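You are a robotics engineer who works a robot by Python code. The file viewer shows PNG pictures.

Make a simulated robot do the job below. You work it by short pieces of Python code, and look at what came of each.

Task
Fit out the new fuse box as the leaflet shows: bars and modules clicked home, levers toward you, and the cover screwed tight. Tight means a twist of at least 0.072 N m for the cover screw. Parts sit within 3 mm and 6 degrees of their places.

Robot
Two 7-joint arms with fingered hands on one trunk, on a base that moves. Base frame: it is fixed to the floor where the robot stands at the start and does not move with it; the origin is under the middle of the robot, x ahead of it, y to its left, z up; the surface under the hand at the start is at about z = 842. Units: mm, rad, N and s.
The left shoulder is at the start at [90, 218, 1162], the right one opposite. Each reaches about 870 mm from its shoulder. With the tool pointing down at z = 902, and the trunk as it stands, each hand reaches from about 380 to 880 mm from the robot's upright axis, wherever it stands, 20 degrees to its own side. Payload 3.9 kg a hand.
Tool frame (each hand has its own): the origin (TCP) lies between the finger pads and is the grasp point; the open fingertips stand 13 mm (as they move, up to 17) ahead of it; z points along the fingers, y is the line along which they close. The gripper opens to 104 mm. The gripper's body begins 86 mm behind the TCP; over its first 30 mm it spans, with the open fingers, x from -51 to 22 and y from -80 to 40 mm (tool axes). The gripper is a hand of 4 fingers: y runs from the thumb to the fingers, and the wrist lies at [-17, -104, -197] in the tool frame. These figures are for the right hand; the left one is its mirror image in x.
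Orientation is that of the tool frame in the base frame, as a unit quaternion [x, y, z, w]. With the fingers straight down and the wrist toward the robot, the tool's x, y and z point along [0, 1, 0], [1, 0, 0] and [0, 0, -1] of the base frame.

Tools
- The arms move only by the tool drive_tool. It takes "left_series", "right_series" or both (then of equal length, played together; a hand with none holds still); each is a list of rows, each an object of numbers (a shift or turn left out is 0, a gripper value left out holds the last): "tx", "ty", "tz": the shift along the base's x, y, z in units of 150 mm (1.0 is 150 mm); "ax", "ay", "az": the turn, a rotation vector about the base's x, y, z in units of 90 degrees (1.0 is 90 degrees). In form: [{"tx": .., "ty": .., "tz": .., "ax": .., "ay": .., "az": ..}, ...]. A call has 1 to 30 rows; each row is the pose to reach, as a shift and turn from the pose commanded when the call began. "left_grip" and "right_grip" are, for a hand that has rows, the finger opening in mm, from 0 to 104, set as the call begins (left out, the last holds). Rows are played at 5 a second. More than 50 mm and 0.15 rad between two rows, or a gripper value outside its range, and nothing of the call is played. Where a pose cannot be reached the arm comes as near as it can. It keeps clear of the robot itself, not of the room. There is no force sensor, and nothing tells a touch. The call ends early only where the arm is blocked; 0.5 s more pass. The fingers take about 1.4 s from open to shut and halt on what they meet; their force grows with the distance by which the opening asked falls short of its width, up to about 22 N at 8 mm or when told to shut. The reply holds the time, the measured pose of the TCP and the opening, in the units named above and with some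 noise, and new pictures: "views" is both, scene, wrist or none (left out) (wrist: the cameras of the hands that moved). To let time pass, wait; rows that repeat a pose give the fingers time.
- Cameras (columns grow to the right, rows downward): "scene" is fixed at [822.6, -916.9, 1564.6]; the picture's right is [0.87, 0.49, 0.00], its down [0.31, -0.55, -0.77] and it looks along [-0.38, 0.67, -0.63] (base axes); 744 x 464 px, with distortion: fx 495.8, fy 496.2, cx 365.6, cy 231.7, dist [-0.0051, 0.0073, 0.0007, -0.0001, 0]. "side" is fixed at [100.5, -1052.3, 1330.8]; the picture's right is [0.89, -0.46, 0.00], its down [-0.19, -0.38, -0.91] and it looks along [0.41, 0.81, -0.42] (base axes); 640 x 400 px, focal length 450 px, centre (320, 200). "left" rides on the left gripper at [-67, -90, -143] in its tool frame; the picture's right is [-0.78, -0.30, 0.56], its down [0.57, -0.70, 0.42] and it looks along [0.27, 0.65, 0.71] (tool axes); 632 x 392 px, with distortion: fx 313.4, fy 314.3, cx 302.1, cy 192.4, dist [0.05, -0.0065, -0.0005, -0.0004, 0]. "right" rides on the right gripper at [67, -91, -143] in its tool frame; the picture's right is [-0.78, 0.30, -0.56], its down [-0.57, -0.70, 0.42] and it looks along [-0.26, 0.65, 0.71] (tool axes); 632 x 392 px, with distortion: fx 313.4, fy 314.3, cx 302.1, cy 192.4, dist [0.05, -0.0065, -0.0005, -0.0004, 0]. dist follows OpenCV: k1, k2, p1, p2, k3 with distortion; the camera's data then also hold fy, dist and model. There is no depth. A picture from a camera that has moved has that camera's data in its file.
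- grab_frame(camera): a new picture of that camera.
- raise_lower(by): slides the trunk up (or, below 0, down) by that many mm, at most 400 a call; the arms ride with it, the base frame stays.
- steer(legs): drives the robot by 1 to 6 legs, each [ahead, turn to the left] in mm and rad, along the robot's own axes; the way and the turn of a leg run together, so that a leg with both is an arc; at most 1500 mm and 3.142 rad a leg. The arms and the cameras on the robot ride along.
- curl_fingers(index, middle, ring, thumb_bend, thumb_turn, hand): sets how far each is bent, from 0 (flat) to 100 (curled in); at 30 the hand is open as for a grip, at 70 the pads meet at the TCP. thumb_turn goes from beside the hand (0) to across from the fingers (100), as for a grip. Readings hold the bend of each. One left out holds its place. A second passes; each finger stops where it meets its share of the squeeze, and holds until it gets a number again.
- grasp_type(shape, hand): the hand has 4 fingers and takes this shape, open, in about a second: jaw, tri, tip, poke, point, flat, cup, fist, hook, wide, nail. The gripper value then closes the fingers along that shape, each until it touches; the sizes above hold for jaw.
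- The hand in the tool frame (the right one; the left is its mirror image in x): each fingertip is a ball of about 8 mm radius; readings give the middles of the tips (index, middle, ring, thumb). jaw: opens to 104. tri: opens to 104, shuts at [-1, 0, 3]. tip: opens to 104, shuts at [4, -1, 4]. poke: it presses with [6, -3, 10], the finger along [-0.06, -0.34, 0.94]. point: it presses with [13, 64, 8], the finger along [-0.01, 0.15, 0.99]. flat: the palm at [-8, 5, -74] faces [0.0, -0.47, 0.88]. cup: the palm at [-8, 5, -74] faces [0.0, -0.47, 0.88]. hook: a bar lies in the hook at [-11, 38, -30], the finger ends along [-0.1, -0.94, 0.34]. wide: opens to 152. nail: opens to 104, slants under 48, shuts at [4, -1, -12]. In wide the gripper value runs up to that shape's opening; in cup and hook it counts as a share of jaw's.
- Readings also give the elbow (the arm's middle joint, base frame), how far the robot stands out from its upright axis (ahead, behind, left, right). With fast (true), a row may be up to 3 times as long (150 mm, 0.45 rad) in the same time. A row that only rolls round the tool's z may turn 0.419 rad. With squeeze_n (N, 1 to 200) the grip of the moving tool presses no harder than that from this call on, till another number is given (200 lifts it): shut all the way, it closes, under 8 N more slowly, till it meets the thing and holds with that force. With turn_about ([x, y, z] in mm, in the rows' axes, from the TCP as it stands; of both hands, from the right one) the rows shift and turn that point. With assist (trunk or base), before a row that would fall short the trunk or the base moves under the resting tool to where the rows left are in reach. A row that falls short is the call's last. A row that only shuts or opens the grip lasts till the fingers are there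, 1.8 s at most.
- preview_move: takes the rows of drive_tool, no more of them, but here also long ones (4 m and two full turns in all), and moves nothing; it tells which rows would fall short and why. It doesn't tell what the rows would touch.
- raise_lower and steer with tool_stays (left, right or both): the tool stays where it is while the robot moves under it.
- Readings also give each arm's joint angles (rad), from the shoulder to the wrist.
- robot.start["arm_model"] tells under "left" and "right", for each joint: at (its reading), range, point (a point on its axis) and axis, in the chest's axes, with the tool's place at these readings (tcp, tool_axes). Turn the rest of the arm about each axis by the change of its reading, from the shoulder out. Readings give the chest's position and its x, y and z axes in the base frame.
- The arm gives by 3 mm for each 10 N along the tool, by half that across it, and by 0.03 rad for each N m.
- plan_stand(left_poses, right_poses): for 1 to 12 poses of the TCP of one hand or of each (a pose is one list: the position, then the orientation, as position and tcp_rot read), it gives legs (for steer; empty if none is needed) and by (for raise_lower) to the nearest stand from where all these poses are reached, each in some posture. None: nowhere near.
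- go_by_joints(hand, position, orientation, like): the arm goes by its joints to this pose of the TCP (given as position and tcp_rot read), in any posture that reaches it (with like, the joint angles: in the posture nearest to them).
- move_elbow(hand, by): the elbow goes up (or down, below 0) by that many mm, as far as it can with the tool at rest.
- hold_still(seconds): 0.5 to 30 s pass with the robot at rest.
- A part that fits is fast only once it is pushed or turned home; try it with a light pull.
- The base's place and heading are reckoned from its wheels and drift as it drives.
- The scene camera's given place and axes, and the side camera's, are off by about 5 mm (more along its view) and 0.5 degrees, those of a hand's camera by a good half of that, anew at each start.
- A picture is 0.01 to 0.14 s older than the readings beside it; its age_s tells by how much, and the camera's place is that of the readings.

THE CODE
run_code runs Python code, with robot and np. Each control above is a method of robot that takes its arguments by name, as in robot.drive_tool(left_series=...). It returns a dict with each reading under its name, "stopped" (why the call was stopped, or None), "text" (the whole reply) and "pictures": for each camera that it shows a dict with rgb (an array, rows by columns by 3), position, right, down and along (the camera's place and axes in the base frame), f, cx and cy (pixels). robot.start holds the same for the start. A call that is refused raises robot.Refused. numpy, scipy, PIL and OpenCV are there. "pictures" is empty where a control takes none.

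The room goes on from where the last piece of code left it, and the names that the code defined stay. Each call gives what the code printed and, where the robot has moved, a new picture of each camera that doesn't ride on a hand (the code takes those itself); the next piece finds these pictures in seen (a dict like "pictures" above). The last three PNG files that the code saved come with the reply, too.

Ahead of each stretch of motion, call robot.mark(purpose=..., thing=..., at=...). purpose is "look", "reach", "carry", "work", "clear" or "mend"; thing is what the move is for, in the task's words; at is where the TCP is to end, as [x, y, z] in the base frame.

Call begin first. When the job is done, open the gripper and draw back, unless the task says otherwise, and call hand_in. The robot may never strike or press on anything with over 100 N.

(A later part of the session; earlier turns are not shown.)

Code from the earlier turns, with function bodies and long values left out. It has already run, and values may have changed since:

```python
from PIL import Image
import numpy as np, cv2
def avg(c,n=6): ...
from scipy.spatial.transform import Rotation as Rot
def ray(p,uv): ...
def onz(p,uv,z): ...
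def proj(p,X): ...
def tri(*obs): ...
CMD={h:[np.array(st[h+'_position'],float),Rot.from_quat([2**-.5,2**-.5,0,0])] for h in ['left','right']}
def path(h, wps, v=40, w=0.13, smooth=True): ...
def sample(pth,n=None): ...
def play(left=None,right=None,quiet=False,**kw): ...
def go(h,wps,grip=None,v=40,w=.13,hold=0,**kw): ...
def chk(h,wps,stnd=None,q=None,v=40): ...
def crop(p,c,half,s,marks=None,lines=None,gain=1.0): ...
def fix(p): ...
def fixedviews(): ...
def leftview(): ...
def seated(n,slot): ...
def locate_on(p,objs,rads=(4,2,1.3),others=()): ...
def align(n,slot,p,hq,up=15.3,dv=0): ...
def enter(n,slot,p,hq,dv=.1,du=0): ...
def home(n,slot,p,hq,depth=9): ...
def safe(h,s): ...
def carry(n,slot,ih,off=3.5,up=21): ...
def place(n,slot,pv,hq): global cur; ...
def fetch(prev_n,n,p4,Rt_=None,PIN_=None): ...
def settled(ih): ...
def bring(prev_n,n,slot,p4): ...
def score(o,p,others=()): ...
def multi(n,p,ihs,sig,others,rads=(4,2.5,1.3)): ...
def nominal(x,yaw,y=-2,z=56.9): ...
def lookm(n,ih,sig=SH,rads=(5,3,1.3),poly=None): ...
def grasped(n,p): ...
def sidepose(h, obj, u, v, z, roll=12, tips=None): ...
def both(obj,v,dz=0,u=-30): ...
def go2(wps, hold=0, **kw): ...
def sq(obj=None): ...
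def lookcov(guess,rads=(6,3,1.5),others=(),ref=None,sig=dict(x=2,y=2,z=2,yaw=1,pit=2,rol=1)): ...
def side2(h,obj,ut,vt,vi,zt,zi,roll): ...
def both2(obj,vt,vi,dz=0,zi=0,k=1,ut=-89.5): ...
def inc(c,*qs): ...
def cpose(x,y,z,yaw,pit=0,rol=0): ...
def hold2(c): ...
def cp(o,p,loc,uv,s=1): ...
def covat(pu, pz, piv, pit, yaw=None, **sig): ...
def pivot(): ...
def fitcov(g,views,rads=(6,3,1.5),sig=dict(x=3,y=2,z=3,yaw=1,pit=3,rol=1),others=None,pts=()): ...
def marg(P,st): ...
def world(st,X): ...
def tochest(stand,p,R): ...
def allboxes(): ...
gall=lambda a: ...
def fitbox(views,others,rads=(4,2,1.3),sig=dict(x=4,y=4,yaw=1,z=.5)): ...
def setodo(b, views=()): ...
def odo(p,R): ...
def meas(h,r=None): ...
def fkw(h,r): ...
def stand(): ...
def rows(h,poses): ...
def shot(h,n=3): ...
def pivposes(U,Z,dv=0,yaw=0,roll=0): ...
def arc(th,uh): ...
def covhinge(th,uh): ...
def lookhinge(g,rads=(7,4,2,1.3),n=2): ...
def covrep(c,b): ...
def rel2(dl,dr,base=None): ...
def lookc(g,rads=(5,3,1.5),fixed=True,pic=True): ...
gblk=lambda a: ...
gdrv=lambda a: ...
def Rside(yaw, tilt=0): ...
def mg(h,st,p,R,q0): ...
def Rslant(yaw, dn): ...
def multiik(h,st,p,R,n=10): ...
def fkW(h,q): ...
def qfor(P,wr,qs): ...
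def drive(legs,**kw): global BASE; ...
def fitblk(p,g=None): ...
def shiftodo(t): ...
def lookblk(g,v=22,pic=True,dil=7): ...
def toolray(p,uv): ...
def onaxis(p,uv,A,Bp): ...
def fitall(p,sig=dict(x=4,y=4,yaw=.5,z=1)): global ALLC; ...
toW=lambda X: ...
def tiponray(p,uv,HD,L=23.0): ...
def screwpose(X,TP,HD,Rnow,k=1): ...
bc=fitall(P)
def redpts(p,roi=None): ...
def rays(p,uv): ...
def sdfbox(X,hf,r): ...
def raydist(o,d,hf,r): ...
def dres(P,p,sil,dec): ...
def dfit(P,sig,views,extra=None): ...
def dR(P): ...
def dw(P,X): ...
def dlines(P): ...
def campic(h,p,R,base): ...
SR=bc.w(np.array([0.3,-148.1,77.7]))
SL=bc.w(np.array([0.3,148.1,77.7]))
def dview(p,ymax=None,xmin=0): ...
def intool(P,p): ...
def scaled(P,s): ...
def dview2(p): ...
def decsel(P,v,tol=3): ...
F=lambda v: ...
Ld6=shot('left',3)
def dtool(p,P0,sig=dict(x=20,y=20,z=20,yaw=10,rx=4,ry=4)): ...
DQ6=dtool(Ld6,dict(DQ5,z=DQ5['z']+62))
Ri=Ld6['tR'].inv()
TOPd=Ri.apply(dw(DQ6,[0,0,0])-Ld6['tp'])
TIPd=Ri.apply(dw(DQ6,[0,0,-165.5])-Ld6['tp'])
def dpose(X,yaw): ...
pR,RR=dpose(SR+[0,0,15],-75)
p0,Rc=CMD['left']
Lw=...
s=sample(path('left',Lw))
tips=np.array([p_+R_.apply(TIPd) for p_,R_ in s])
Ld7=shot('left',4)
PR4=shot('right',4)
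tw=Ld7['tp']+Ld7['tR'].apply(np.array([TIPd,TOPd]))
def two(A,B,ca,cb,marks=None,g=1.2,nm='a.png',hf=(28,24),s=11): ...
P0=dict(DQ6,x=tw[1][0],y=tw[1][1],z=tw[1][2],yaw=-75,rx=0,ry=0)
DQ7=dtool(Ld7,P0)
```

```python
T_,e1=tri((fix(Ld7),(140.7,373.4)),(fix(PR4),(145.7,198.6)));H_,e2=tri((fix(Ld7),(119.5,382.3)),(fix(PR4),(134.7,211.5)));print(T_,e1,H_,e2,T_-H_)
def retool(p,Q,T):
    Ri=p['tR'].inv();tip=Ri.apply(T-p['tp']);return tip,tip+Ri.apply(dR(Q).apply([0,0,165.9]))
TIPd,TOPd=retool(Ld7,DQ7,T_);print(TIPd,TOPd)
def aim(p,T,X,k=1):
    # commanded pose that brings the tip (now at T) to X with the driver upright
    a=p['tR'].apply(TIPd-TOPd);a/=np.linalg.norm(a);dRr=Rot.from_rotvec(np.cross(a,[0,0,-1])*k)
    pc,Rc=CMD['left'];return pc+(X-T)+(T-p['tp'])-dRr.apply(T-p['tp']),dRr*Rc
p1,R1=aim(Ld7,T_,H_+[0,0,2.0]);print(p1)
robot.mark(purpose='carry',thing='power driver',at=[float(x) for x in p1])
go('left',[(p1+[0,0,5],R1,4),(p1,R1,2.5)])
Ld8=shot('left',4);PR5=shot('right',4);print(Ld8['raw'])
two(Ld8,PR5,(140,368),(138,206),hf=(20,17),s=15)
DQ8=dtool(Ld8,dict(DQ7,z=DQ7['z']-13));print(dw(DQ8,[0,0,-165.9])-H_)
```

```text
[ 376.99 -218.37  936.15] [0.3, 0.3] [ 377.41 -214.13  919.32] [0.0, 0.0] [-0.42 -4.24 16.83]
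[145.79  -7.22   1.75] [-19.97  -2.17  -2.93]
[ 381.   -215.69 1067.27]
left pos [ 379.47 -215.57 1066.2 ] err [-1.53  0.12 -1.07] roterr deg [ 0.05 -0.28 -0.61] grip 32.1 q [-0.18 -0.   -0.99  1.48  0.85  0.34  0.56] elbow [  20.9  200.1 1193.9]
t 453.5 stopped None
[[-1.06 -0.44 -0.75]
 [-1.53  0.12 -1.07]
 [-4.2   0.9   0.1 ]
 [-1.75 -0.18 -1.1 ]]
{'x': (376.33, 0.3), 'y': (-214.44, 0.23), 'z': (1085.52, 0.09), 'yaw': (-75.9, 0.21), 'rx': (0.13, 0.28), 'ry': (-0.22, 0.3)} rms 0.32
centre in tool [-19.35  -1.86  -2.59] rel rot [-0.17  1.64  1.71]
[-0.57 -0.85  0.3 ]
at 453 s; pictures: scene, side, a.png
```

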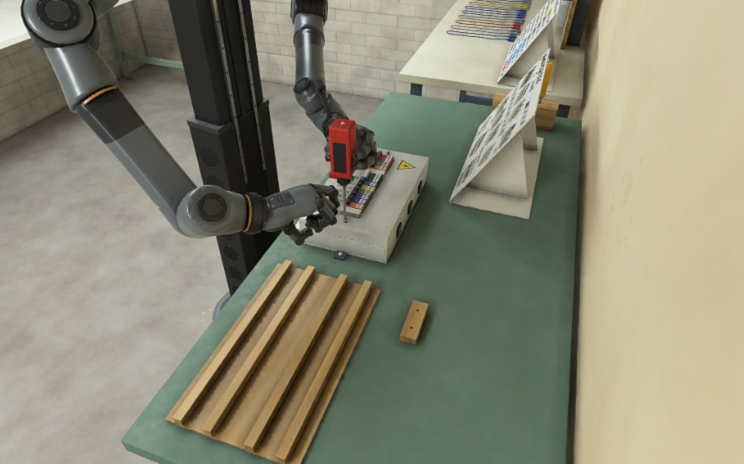

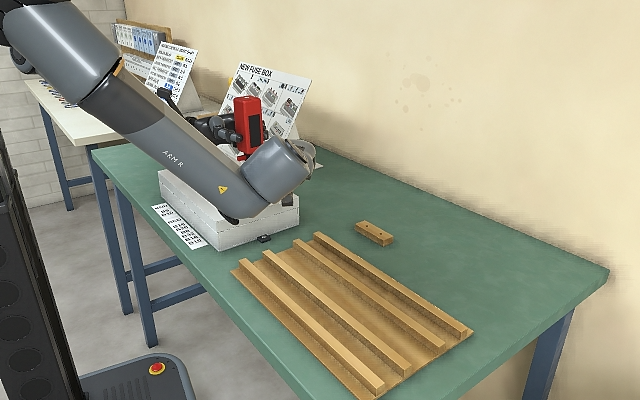

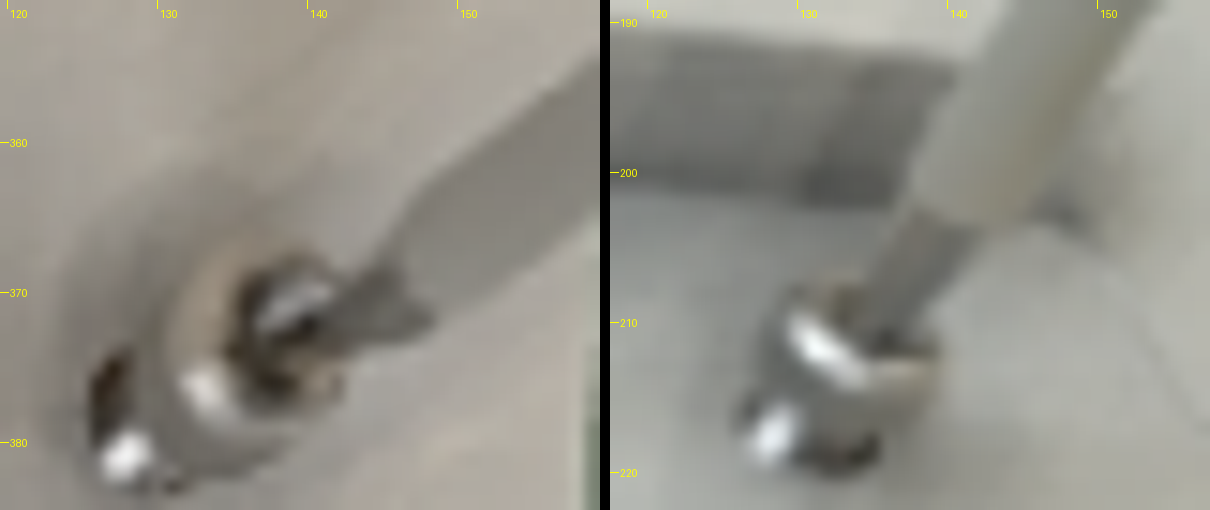

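```python
T_,e1=tri((fix(Ld8),(140.7,373.4)),(fix(PR5),(134.3,211.5)));H2,e2=tri((fix(Ld8),(138.8,372.5)),(fix(PR5),(134.7,211.5)));print(T_-H2,e1,e2)
p0,Rc=CMD['left'];dx=np.r_[(H2-T_)[:2]*.8,0];pS=p0+dx;zS=p0[2]-(T_-H2)[2]   # cmd height at which the tip is level with the head top
robot.mark(purpose='work',thing='cover screw',at=[float(pS[0]),float(pS[1]),float(zS-11)])
go('left',[(pS-[0,0,1],None,1.5),(np.r_[pS[:2],zS-6.5],None,1.0)],hold=2)
Ld9=shot('left',3);PR6=shot('right',3);print(Ld9['raw'],Ld9['tips'])
two(Ld9,PR6,(140,368),(138,206),hf=(20,17),s=15)
DQ9=dtool(Ld9,dict(DQ8,z=DQ8['z']-5));print(dw(DQ9,[0,0,-165.9])-H2)
```

```text
[-0.75 -1.07  0.75] [0.3, 0.3] [0.2, 0.2]
left pos [ 380.88 -214.58 1062.9 ] err [-0.73  0.25  2.88] roterr deg [-0.15 -0.54 -0.62] grip 32.1 q [-0.16 -0.   -1.    1.45  0.85  0.36  0.58] elbow [  29.2  194.9 1194.8]
t 455.5 stopped None
[[-0.67 -1.72  3.8 ]
 [-0.73  0.25  2.88]
 [-3.23 -0.66  3.82]
 [-0.82 -1.31  2.91]] [[ -9.2  22.3   4. ]
 [ 11.3  22.    4.7]
 [ 30.   -4.2 -63.9]
 [ -0.8 -30.5   3.1]]
{'x': (377.99, 0.29), 'y': (-214.9, 0.22), 'z': (1082.94, 0.09), 'yaw': (-75.68, 0.19), 'rx': (-0.02, 0.27), 'ry': (0.11, 0.29)} rms 0.31
centre in tool [-20.04  -1.74  -2.31] rel rot [-0.02  1.08  1.92]
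[ 0.87 -0.65 -1.41]
at 457 s; pictures: scene, side, a.png
```

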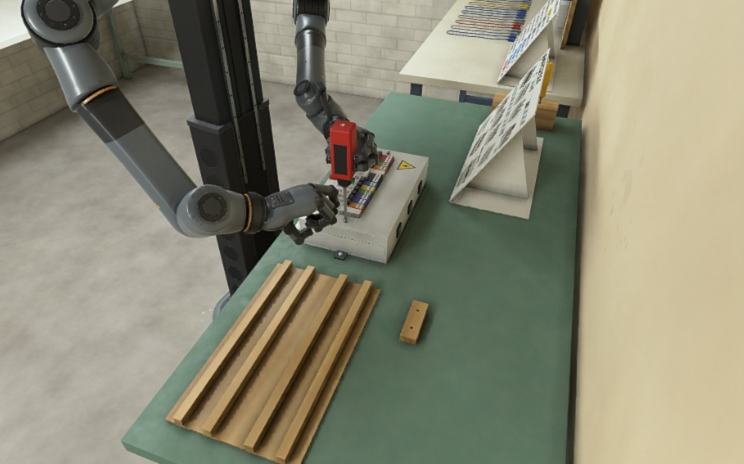

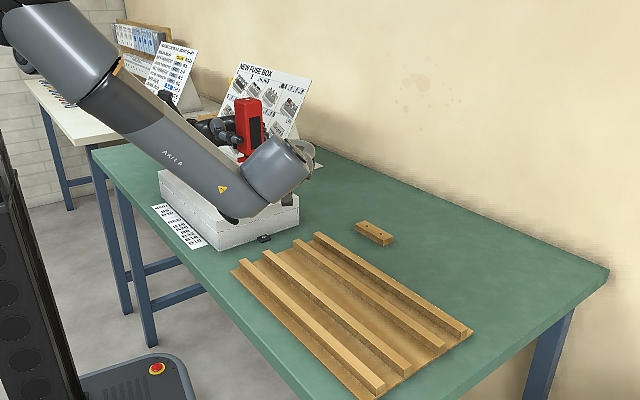

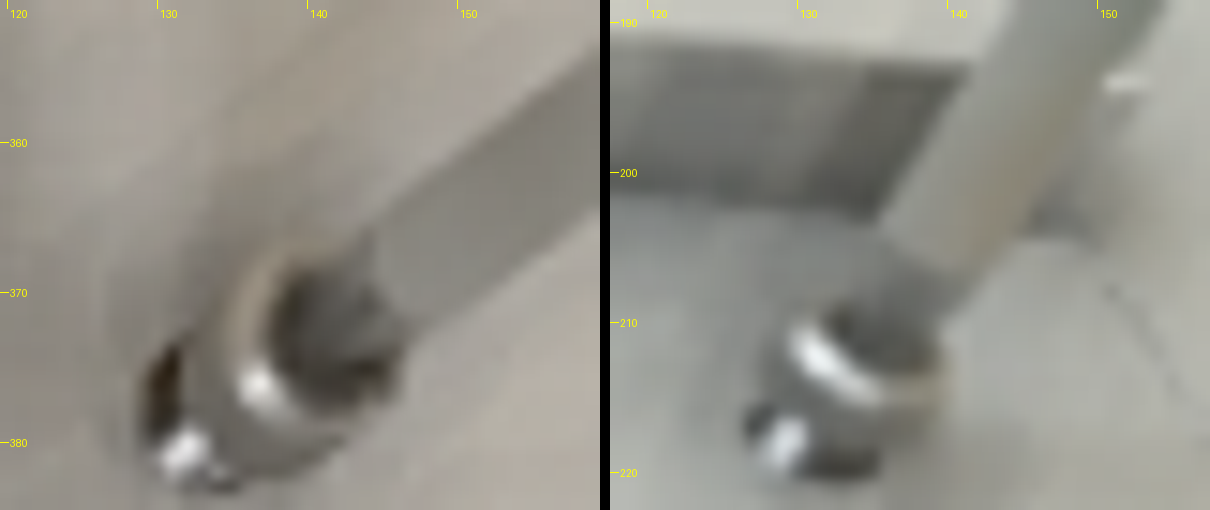

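```python
import time
fr=[]
for i in range(6):
    r=robot.grab_frame(camera='right');fr.append((r['text'],r['pictures']['right']))
print([f[0][-120:] for f in fr])
W=Image.new('RGB',(1200,800))
for i,f in enumerate(fr): W.paste(crop(f[1],(136,210),(14,14),14,gain=1.2),(400*(i%3),400*(i//3)))
W.save('a.png')
sc=avg('scene',3);crop(sc,(343,150),(40,45),8).save('b.png')
```

```text
['taken', 'taken', 'taken', 'taken', 'taken', 'taken']
at 463 s; pictures: a.png, b.png
```

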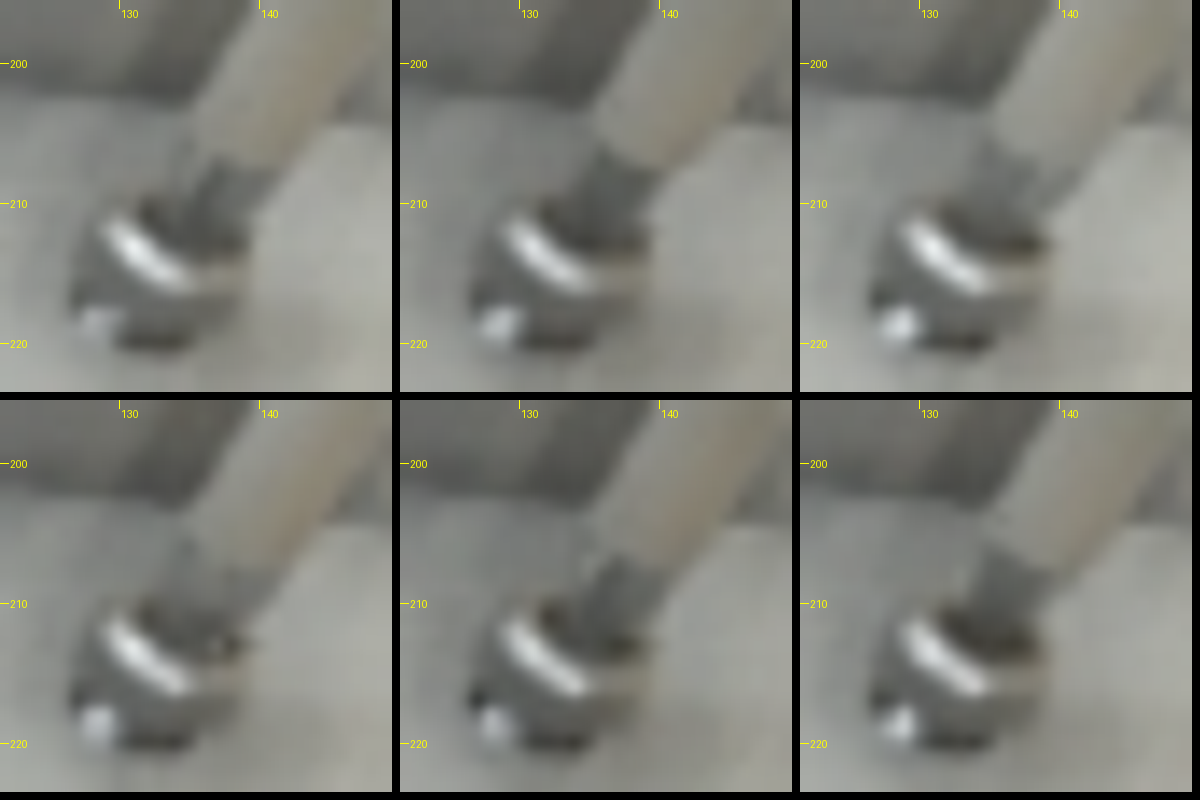

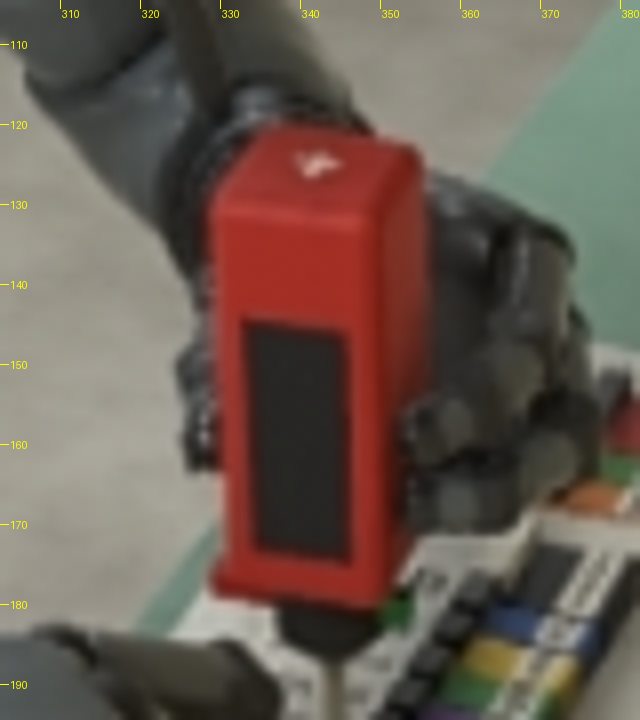

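```python
p0,Rc=CMD['left']
go('left',[(p0-[0,0,3.5],None,.35)])
fr=[]
for i in range(3):
    r=robot.grab_frame(camera='right');fr.append(r['pictures']['right'])
Ld10=shot('left',2);print(Ld10['raw'],Ld10['tips'])
for i in range(3):
    r=robot.grab_frame(camera='right');fr.append(r['pictures']['right'])
W=Image.new('RGB',(1200,800))
for i,f in enumerate(fr): W.paste(crop(f,(136,210),(14,14),14,gain=1.2),(400*(i%3),400*(i//3)))
W.save('a.png')
DQ10=dtool(Ld10,dict(DQ9,z=DQ9['z']-3));print(dw(DQ10,[0,0,-165.9])-H2)
crop(Ld10,(140,368),(20,17),15,gain=1.2).save('b.png')
```

```text
left pos [ 381.38 -214.28 1058.6 ] err [-0.22  0.55  2.08] roterr deg [-0.15 -0.54 -0.62] grip 31.5 q [-0.15  0.   -1.01  1.44  0.85  0.37  0.59] elbow [  30.8  198.9 1193.9]
t 467.7 stopped None
[[-1.27 -1.29  3.28]
 [-0.22  0.55  2.08]
 [-2.67 -0.64  5.07]
 [-0.43 -1.05  3.61]] [[ -9.2  22.3   4. ]
 [ 11.3  22.    4.7]
 [ 30.   -4.2 -63.9]
 [ -0.8 -30.5   3.1]]
{'x': (378.34, 0.31), 'y': (-214.64, 0.23), 'z': (1080.02, 0.09), 'yaw': (-75.7, 0.2), 'rx': (-0.03, 0.28), 'ry': (0.06, 0.3)} rms 0.31
centre in tool [-19.91  -1.79  -2.29] rel rot [0.04 1.07 1.88]
[ 1.23 -0.53 -4.34]
at 470 s; pictures: scene, side, a.png, b.png
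```

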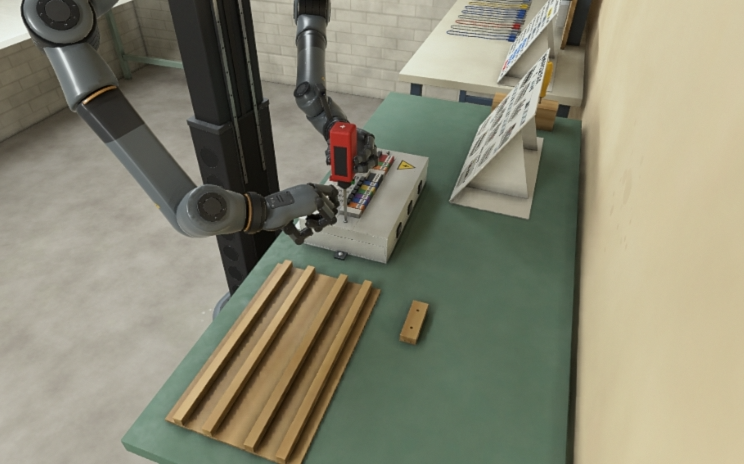

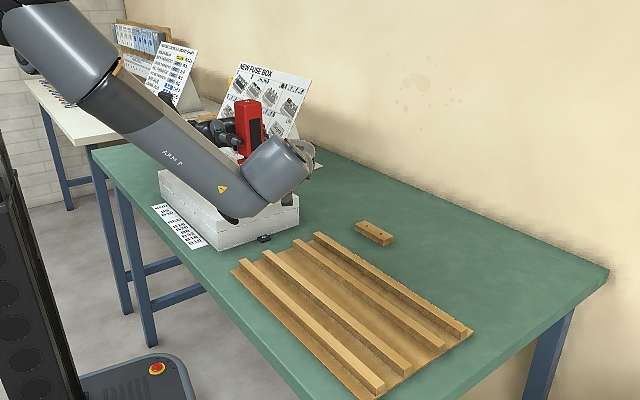

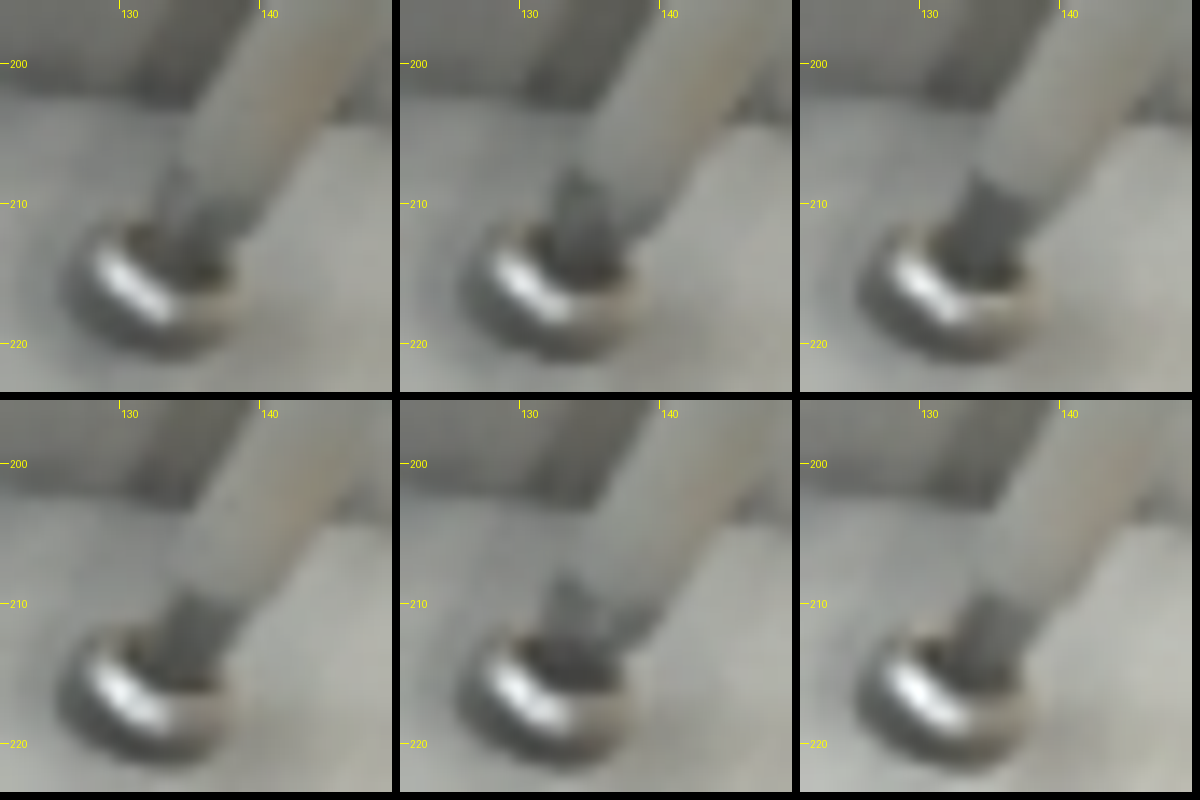

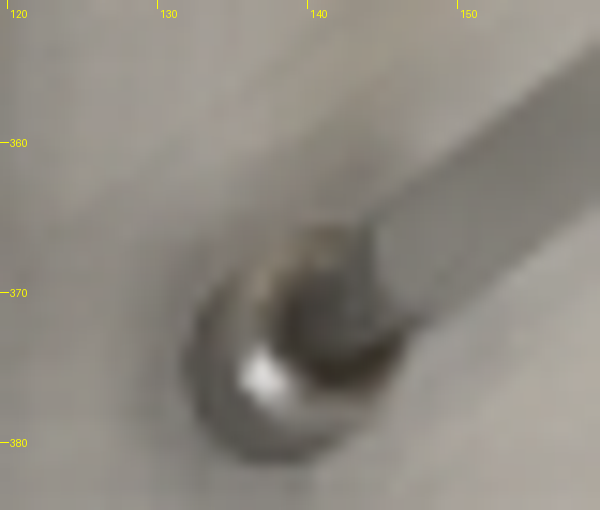

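```python
p0,Rc=CMD['left']
go('left',[(p0-[0,0,3.2],None,.4)],hold=2)
fr=[]
for i in range(3):
    r=robot.grab_frame(camera='right');fr.append(r['pictures']['right'])
Ld11=shot('left',2);print(Ld11['raw'],Ld11['tips'])
for i in range(3):
    r=robot.grab_frame(camera='right');fr.append(r['pictures']['right'])
W=Image.new('RGB',(1200,800))
for i,f in enumerate(fr): W.paste(crop(f,(136,210),(14,14),14,gain=1.2),(400*(i%3),400*(i//3)))
W.save('a.png')
DQ11=dtool(Ld11,dict(DQ10,z=DQ10['z']-1));print(dw(DQ11,[0,0,-165.9])-H2)
crop(Ld11,(140,368),(20,17),15,gain=1.2).save('b.png')
```

```text
left pos [ 381.58 -214.68 1056.8 ] err [-0.03  0.15  3.48] roterr deg [-0.26 -0.55 -0.51] grip 31.7 q [-0.14 -0.   -1.02  1.42  0.85  0.39  0.6 ] elbow [  30.   197.3 1194.3]
t 473.2 stopped None
[[-1.7  -1.06  4.28]
 [-0.03  0.15  3.48]
 [-2.26 -0.67  4.98]
 [-0.22 -0.97  3.71]] [[ -9.2  22.3   4. ]
 [ 11.2  21.8   2.5]
 [ 30.   -4.2 -63.9]
 [ -0.1 -30.2   2.5]]
{'x': (377.74, 0.29), 'y': (-215.02, 0.22), 'z': (1077.58, 0.09), 'yaw': (-72.54, 0.2), 'rx': (0.36, 0.26), 'ry': (0.22, 0.3)} rms 0.28
centre in tool [-20.62  -2.66  -2.04] rel rot [2.93 0.78 1.54]
[ 1.56 -0.14 -6.77]
at 475 s; pictures: scene, side, a.png, b.png
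```

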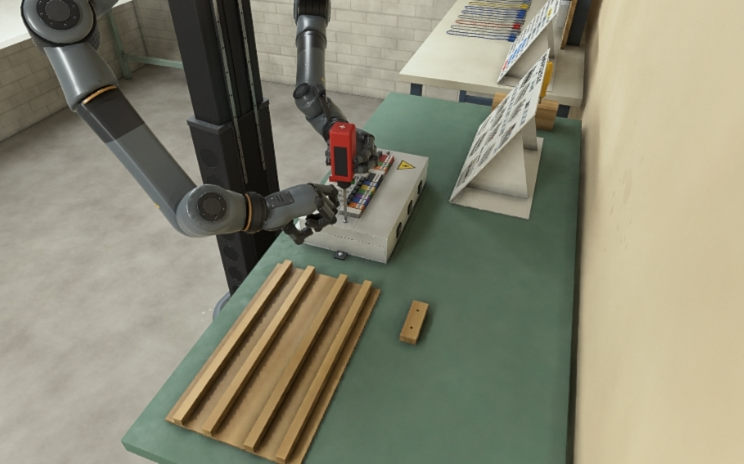

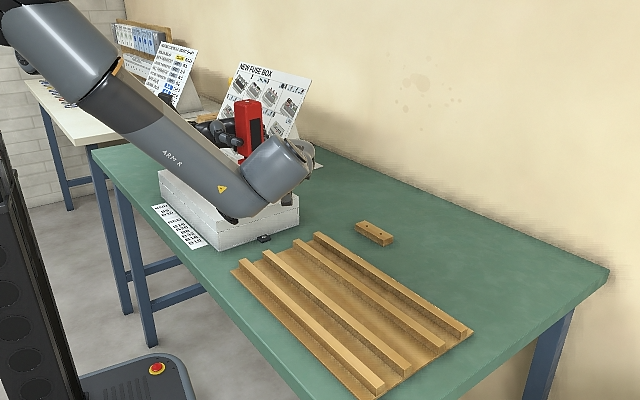

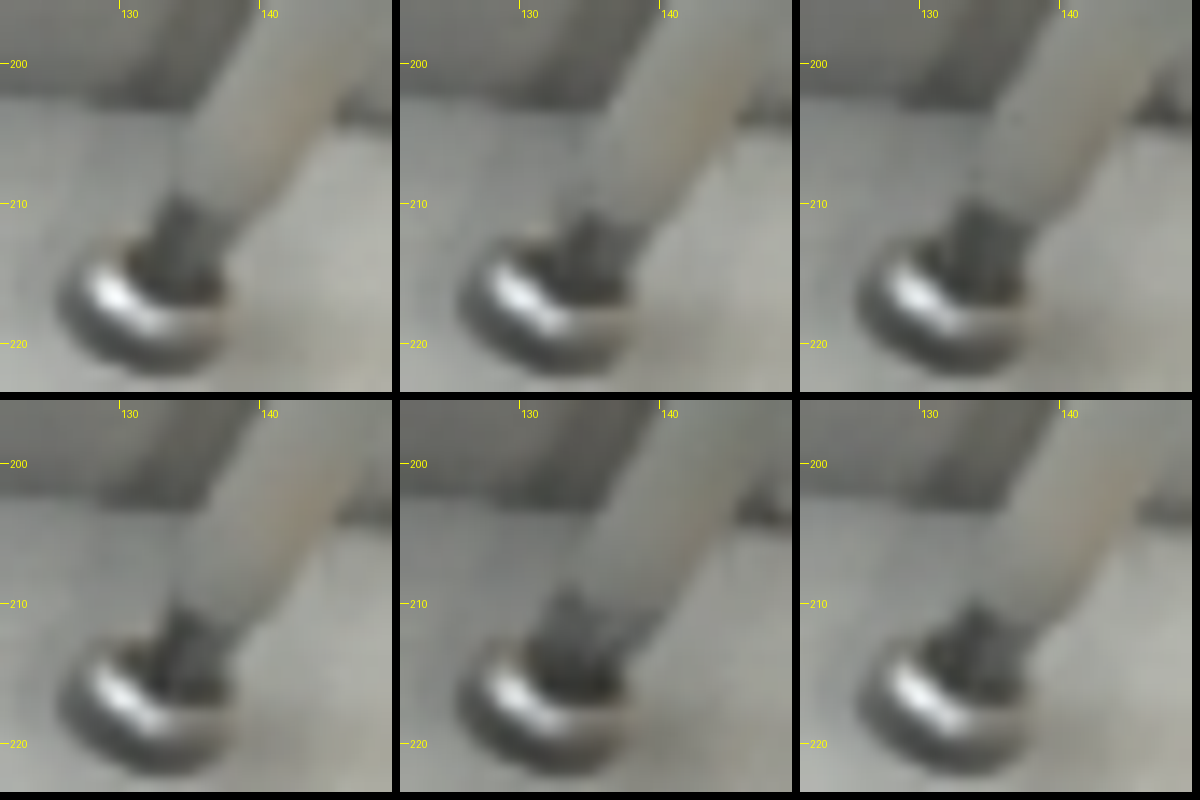

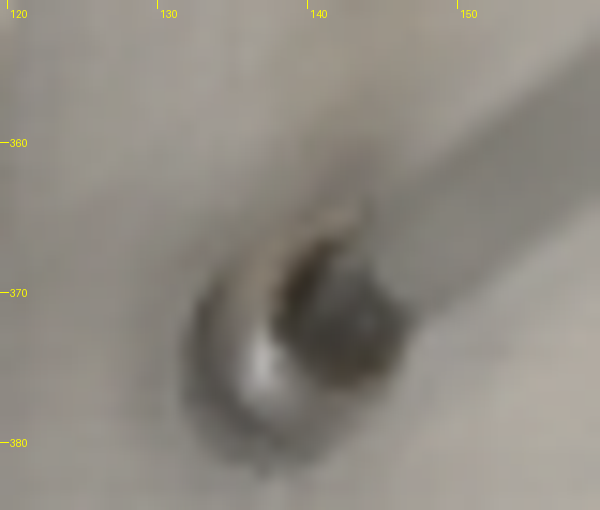

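```python
p0,Rc=CMD['left']
A=[robot.grab_frame(camera='left')['pictures']['left'] for i in range(2)]
r=go('left',[(p0-[0,0,2.5],None,.8)],hold=2);print(r['left_joint angles'],r['left_fingertips'])
B=[robot.grab_frame(camera='left')['pictures']['left'] for i in range(4)]
fr=[robot.grab_frame(camera='right')['pictures']['right'] for i in range(3)]
Ld12=shot('left',1);print(Ld12['raw'])
W=Image.new('RGB',(1200,1200))
for i,f in enumerate(A+B): W.paste(crop(f,(143,370),(14,14),14,gain=1.2),(400*(i%3),400*(i//3)))
for i,f in enumerate(fr): W.paste(crop(f,(136,210),(14,14),14,gain=1.2),(400*(i%3),800))
W.save('a.png')
for f in A+B:
    q=dict(Ld12,rgb=f['rgb']);dtool(q,DQ11)
```

```text
left pos [ 382.08 -214.79 1056.4 ] err [0.47 0.05 5.58] roterr deg [-0.33 -0.51  0.01] grip 31.5 q [-0.15 -0.01 -1.01  1.42  0.85  0.39  0.59] elbow [  33.7  194.8 1194.1]
t 479.1 stopped None
[-0.147, -0.007, -1.012, 1.417, 0.855, 0.391, 0.593] [[-9.3, 22.9, 4.7], [11.1, 22.8, 4.1], [30.0, -4.2, -63.9], [-0.1, -30.2, 2.5]]
[[-1.84 -0.67  6.43]
 [ 0.47  0.05  5.58]
 [-2.47 -0.19  5.32]
 [-0.44 -0.48  4.48]]
{'x': (377.5, 0.28), 'y': (-214.77, 0.22), 'z': (1076.21, 0.09), 'yaw': (-70.21, 0.2), 'rx': (0.46, 0.25), 'ry': (0.04, 0.3)} rms 0.28
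centre in tool [-20.96  -2.76  -1.88] rel rot [4.94 0.99 1.36]
{'x': (377.61, 0.28), 'y': (-214.76, 0.21), 'z': (1076.47, 0.09), 'yaw': (-71.3, 0.2), 'rx': (0.28, 0.25), 'ry': (0.25, 0.3)} rms 0.27
centre in tool [-21.22  -2.63  -1.86] rel rot [3.85 0.81 1.54]
{'x': (377.83, 0.28), 'y': (-214.84, 0.21), 'z': (1076.66, 0.09), 'yaw': (-70.71, 0.2), 'rx': (0.4, 0.25), 'ry': (0.37, 0.3)} rms 0.26
centre in tool [-21.41  -2.44  -1.73] rel rot [4.43 0.66 1.43]
{'x': (377.87, 0.29), 'y': (-214.87, 0.22), 'z': (1076.88, 0.08), 'yaw': (-70.9, 0.2), 'rx': (0.15, 0.25), 'ry': (0.39, 0.29)} rms 0.28
centre in tool [-21.63  -2.4   -1.7 ] rel rot [4.24 0.66 1.69]
{'x': (377.72, 0.27), 'y': (-214.87, 0.21), 'z': (1076.69, 0.09), 'yaw': (-69.79, 0.19), 'rx': (0.51, 0.23), 'ry': (0.31, 0.29)} rms 0.28
centre in tool [-21.44  -2.55  -1.74] rel rot [5.35 0.7  1.33]
{'x': (377.83, 0.29), 'y': (-214.87, 0.22), 'z': (1076.76, 0.09), 'yaw': (-70.9, 0.2), 'rx': (0.53, 0.25), 'ry': (0.3, 0.3)} rms 0.26
centre in tool [-21.51  -2.44  -1.71] rel rot [4.24 0.73 1.3 ]
at 481 s; pictures: scene, side, a.png
```

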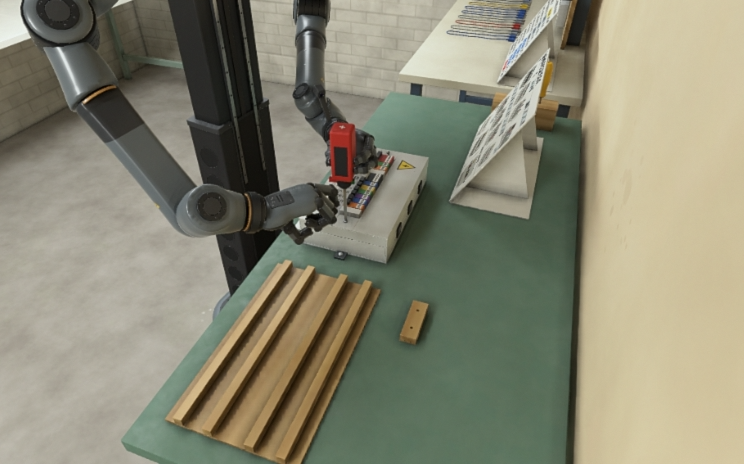

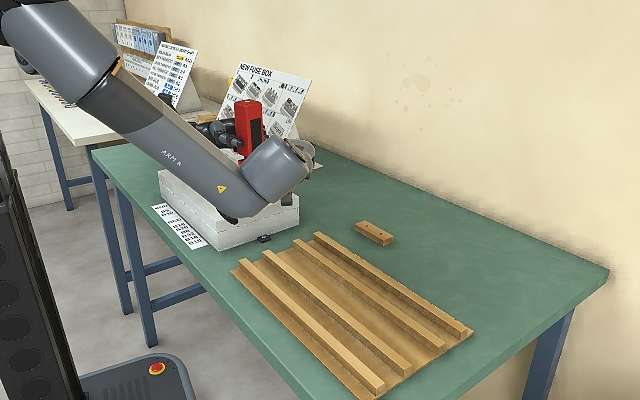

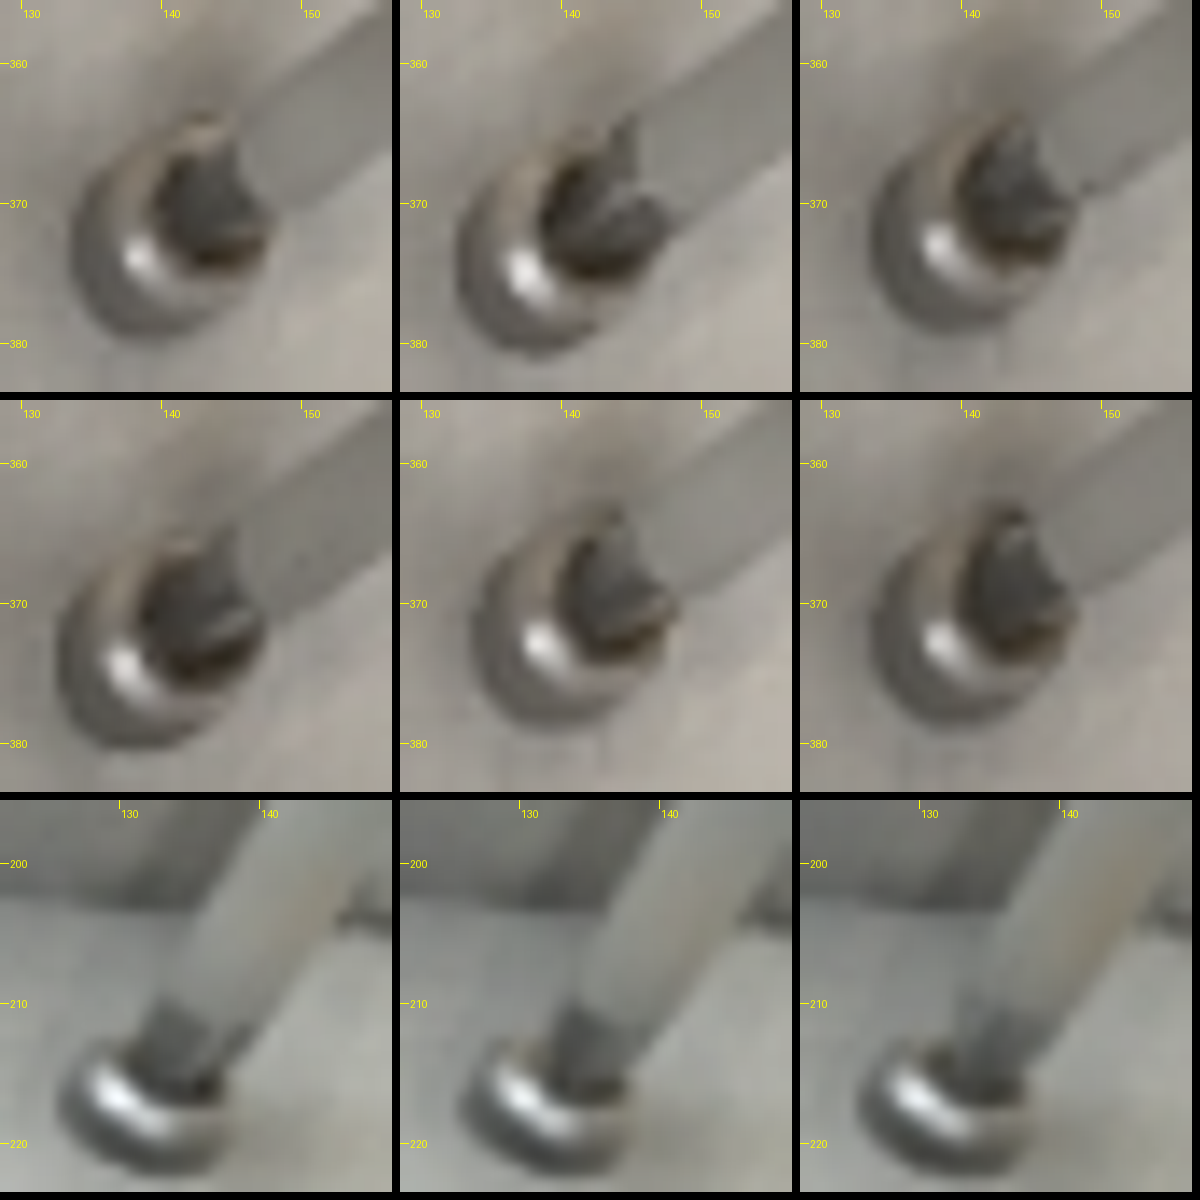

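```python
p0,Rc=CMD['left']
robot.mark(purpose='carry',thing='power driver',at=[float(x) for x in p0+[0,0,30]])
go('left',[(p0+[0,0,12],None,4),(p0+[0,0,30],None,9)])
Ld13=shot('left',4);PR7=shot('right',4);print(Ld13['raw'],Ld13['tips'])
DQ13=dtool(Ld13,dict(DQ11,z=DQ11['z']+22))
two(Ld13,PR7,(130,372),(142,202),marks=dw(DQ13,[[0,0,-165.9]]))
print('head',bc.loc(H2))
W=Image.new('RGB',(1200,600));W.paste(crop(PR4,(134,214),(15,15),20,gain=1.2),(0,0));W.paste(crop(PR7,(134,214),(15,15),20,gain=1.2),(600,0));W.save('b.png')
```

```text
left pos [ 382.08 -215.19 1081.2 ] err [ 0.47 -0.35  0.38] roterr deg [ 0.2  -0.09 -0.43] grip 30.6 q [-0.23 -0.02 -0.96  1.54  0.84  0.27  0.52] elbow [   6.8  189.8 1195.9]
t 482.8 stopped None
[[-1.22 -1.79 -1.4 ]
 [ 0.47 -0.35  0.38]
 [-3.07 -0.49  1.2 ]
 [-0.89 -0.86  0.08]] [[ -8.9  22.    3.9]
 [ 10.7  22.9   5.4]
 [ 30.   -4.2 -63.9]
 [  3.1 -30.4   3.3]]
{'x': (376.69, 0.28), 'y': (-214.97, 0.21), 'z': (1100.66, 0.05), 'yaw': (-72.16, 0.21), 'rx': (3.04, 0.2), 'ry': (-1.79, 0.18)} rms 0.31
centre in tool [-19.79  -3.15  -2.28] rel rot [ 3.37  3.33 -1.42]
head [   0.44 -146.85   75.12]
at 483 s; pictures: scene, side, a.png, b.png
```

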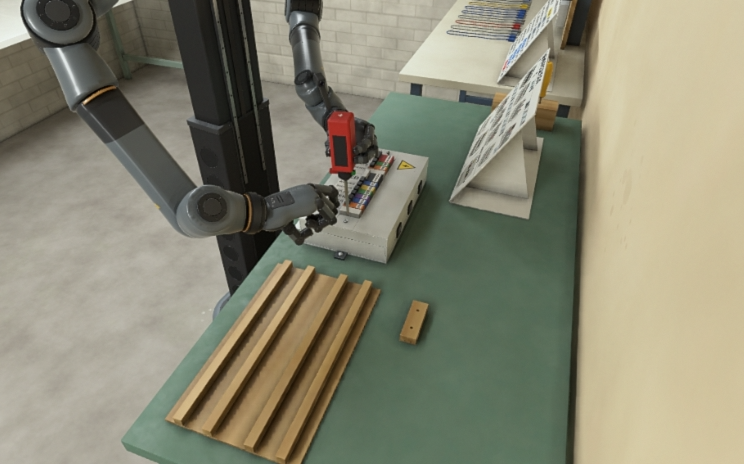

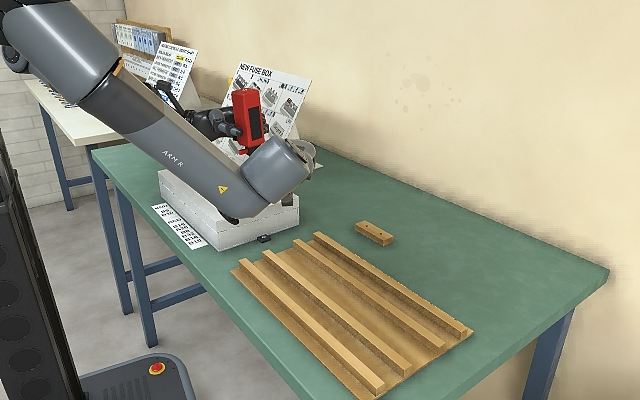

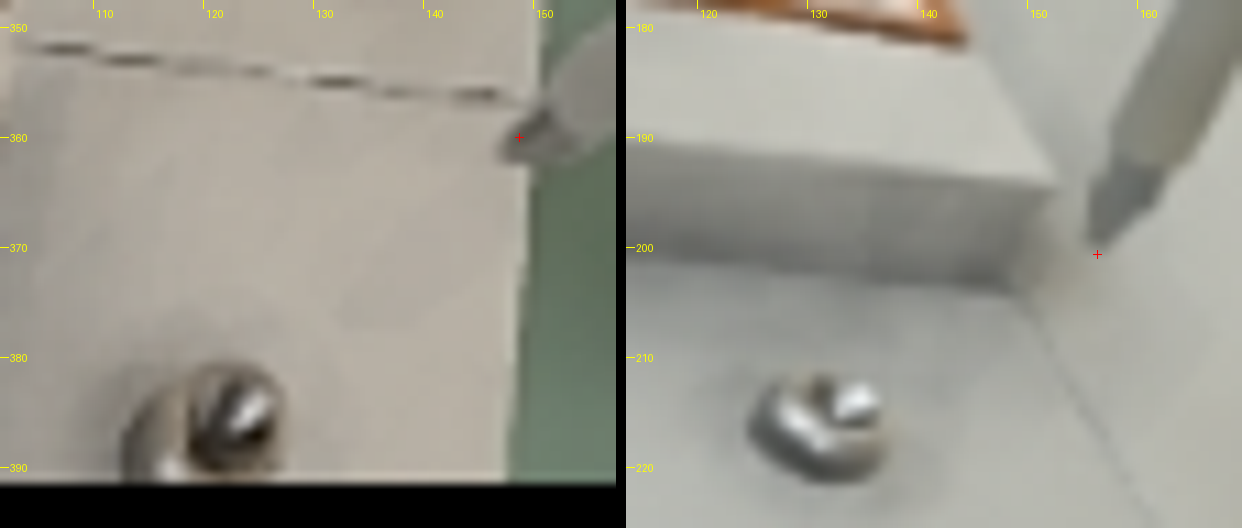

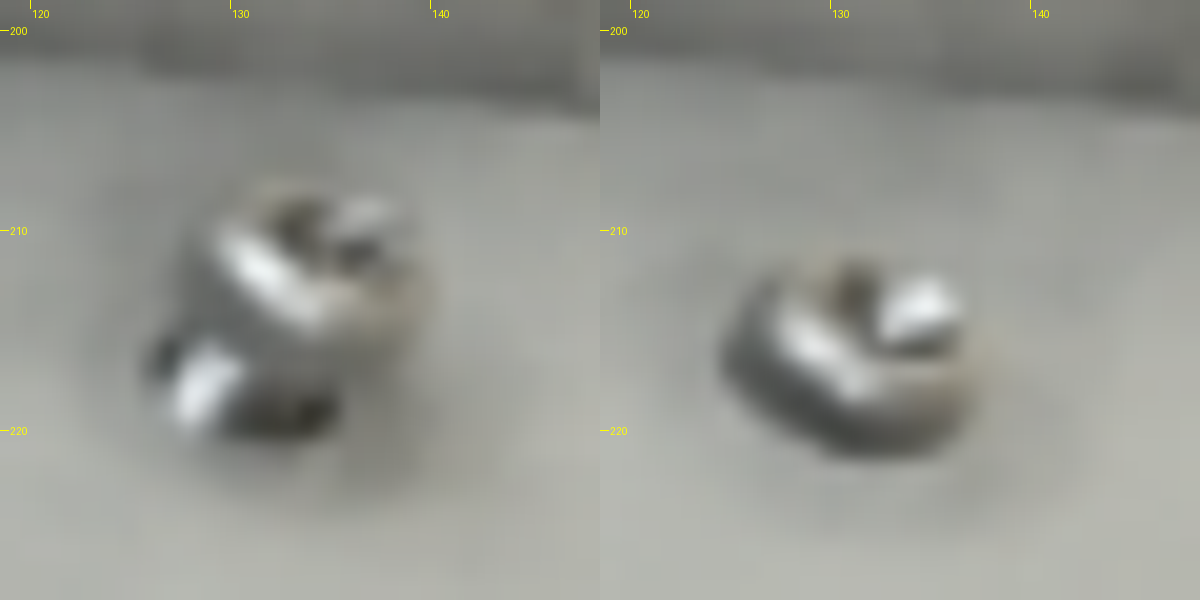

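```python
def tipcal(L,Rp,hl,hr,tl,tr,zh,Q):
    fl,fr_=fix(L),fix(Rp);Hh=onz(fl,hl,zh);o,d=ray(fr_,hr);sh=(Hh-o)-d*((Hh-o)@d);f2=dict(fr_,position=fr_['position']+sh)
    T,e=tri((fl,tl),(f2,tr));o,d=ray(fl,tl);Tm=dw(Q,[0,0,-165.9]);print('head-SR',(Hh-SR).round(2),'shift',sh.round(1),'tip',T,e,'depth tri/model',((T-o)@d).round(2),((Tm-o)@d).round(2),'T-Tm',(T-Tm).round(2));return T
T7=tipcal(Ld7,PR4,(119.5,382.3),(134.7,211.5),(140.7,373.4),(145.7,198.6),921,DQ7)
T13=tipcal(Ld13,PR7,(122.7,385.8),(132.7,215.4),(147.3,361.3),(156.2,200),916.7,DQ13)
for L,Q,uv in((Ld9,DQ9,(141.7,372.6)),(Ld10,DQ10,(141.9,372.2))):
    o,d=ray(fix(L),uv);o=dR(Q).inv().apply(o-dw(Q,[0,0,0]));d=dR(Q).inv().apply(d);t=-(o[:2]@d[:2])/(d[:2]@d[:2]);print('head top on driver axis',o+t*d,dw(Q,o+t*d))
```

```text
head-SR [-0.54  1.91 -0.03] shift [-0.6  1.3  1.3] tip [ 376.12 -217.51  937.76] [0.3, 0.3] depth tri/model 272.95 275.71 T-Tm [-1.26  1.09  2.21]
head-SR [-0.36  2.15 -4.33] shift [-1.1  1.8  1.7] tip [ 384.77 -215.48  937.11] [0.5, 0.5] depth tri/model 277.51 280.72 T-Tm [-1.89  1.74  2.04]
head top on driver axis [   0.31   -0.47 -164.25] [ 377.49 -215.04  918.7 ]
head top on driver axis [   0.26   -0.4  -163.86] [ 377.9  -214.86  916.16]
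at 483 s; pictures: none, as the robot has not moved
```

```python
TIPd,TOPd=retool(Ld13,DQ13,T13);print(TIPd,TOPd)
pL,RL=dpose(SL+[0,0,12],-50)
p0,Rc=CMD['left']
Lw=[(p0+[-1,6,24],None,14),(pL+[5,-32,28],RL,38),(pL+[0,0,11],RL,16),(pL,RL,6)]
chk('left',Lw);s=sample(path('left',Lw));print(np.array([bc.loc(p_+R_.apply(TIPd)) for p_,R_ in s]).round().tolist());safe('left',s)
robot.mark(purpose='carry',thing='power driver',at=[float(x) for x in pL])
play(left=s)
Ld14=shot('left',4);PR8=shot('right',4);print(Ld14['raw'],Ld14['tips'])
tw=Ld14['tp']+Ld14['tR'].apply(np.array([TIPd,TOPd]));print(tw,tw[0]-SL)
DQ14=dtool(Ld14,dict(DQ13,x=tw[1][0],y=tw[1][1],z=tw[1][2],yaw=-47,rx=0,ry=0))
crop(fix(Ld14),(316,196),(316,196),2,marks=np.array([tw[0],SL]),gain=1.2).save('a.png')
two(Ld14,PR8,(140,366),(45,40),marks=np.array([tw[0],SL]),nm='b.png')
```

```text
[143.76  -0.1    5.  ] [-21.81  -4.49  -4.5 ]
left min margin 0.37 q [-0.54  0.65 -0.84  2.07  1.23  0.66  0.46] elbow [ -86.  365. 1270.]
[[9.0, -146.0, 107.0], [8.0, -137.0, 118.0], [7.0, -99.0, 118.0], [6.0, -62.0, 118.0], [5.0, -24.0, 118.0], [3.0, 13.0, 118.0], [2.0, 50.0, 118.0], [1.0, 87.0, 118.0], [-0.0, 119.0, 116.0], [0.0, 133.0, 109.0], [0.0, 146.0, 102.0], [0.0, 148.0, 96.0], [0.0, 148.0, 90.0]]
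left pos [ 329.39   77.27 1076.  ] err [-1.43  0.75 -0.8 ] roterr deg [-0.03 -0.4  -0.51] grip 30.7 q [-0.72  0.43 -0.7   2.02  0.81  0.5   0.71] elbow [-130.4  310.1 1267.4]
t 485.9 stopped None
[[-2.54  0.09  0.16]
 [-1.43  0.75 -0.8 ]
 [-5.35  0.74 -0.14]
 [-2.2   0.41 -0.48]] [[ -9.1  23.1   3.8]
 [ 10.5  22.1   4.5]
 [ 30.   -4.2 -63.9]
 [ -1.1 -30.1   2.9]]
[[ 324.22   77.    932.53]
 [ 323.45   76.96 1098.43]] [-1.54  0.51 11.5 ]
{'x': (326.09, 0.27), 'y': (77.01, 0.1), 'z': (1097.27, 0.07), 'yaw': (-47.09, 0.15), 'rx': (-2.72, 0.18), 'ry': (0.59, 0.27)} rms 0.28
centre in tool [-20.78  -2.38  -2.8 ] rel rot [3.42 2.66 1.53]
at 486 s; pictures: scene, side, a.png, b.png
```

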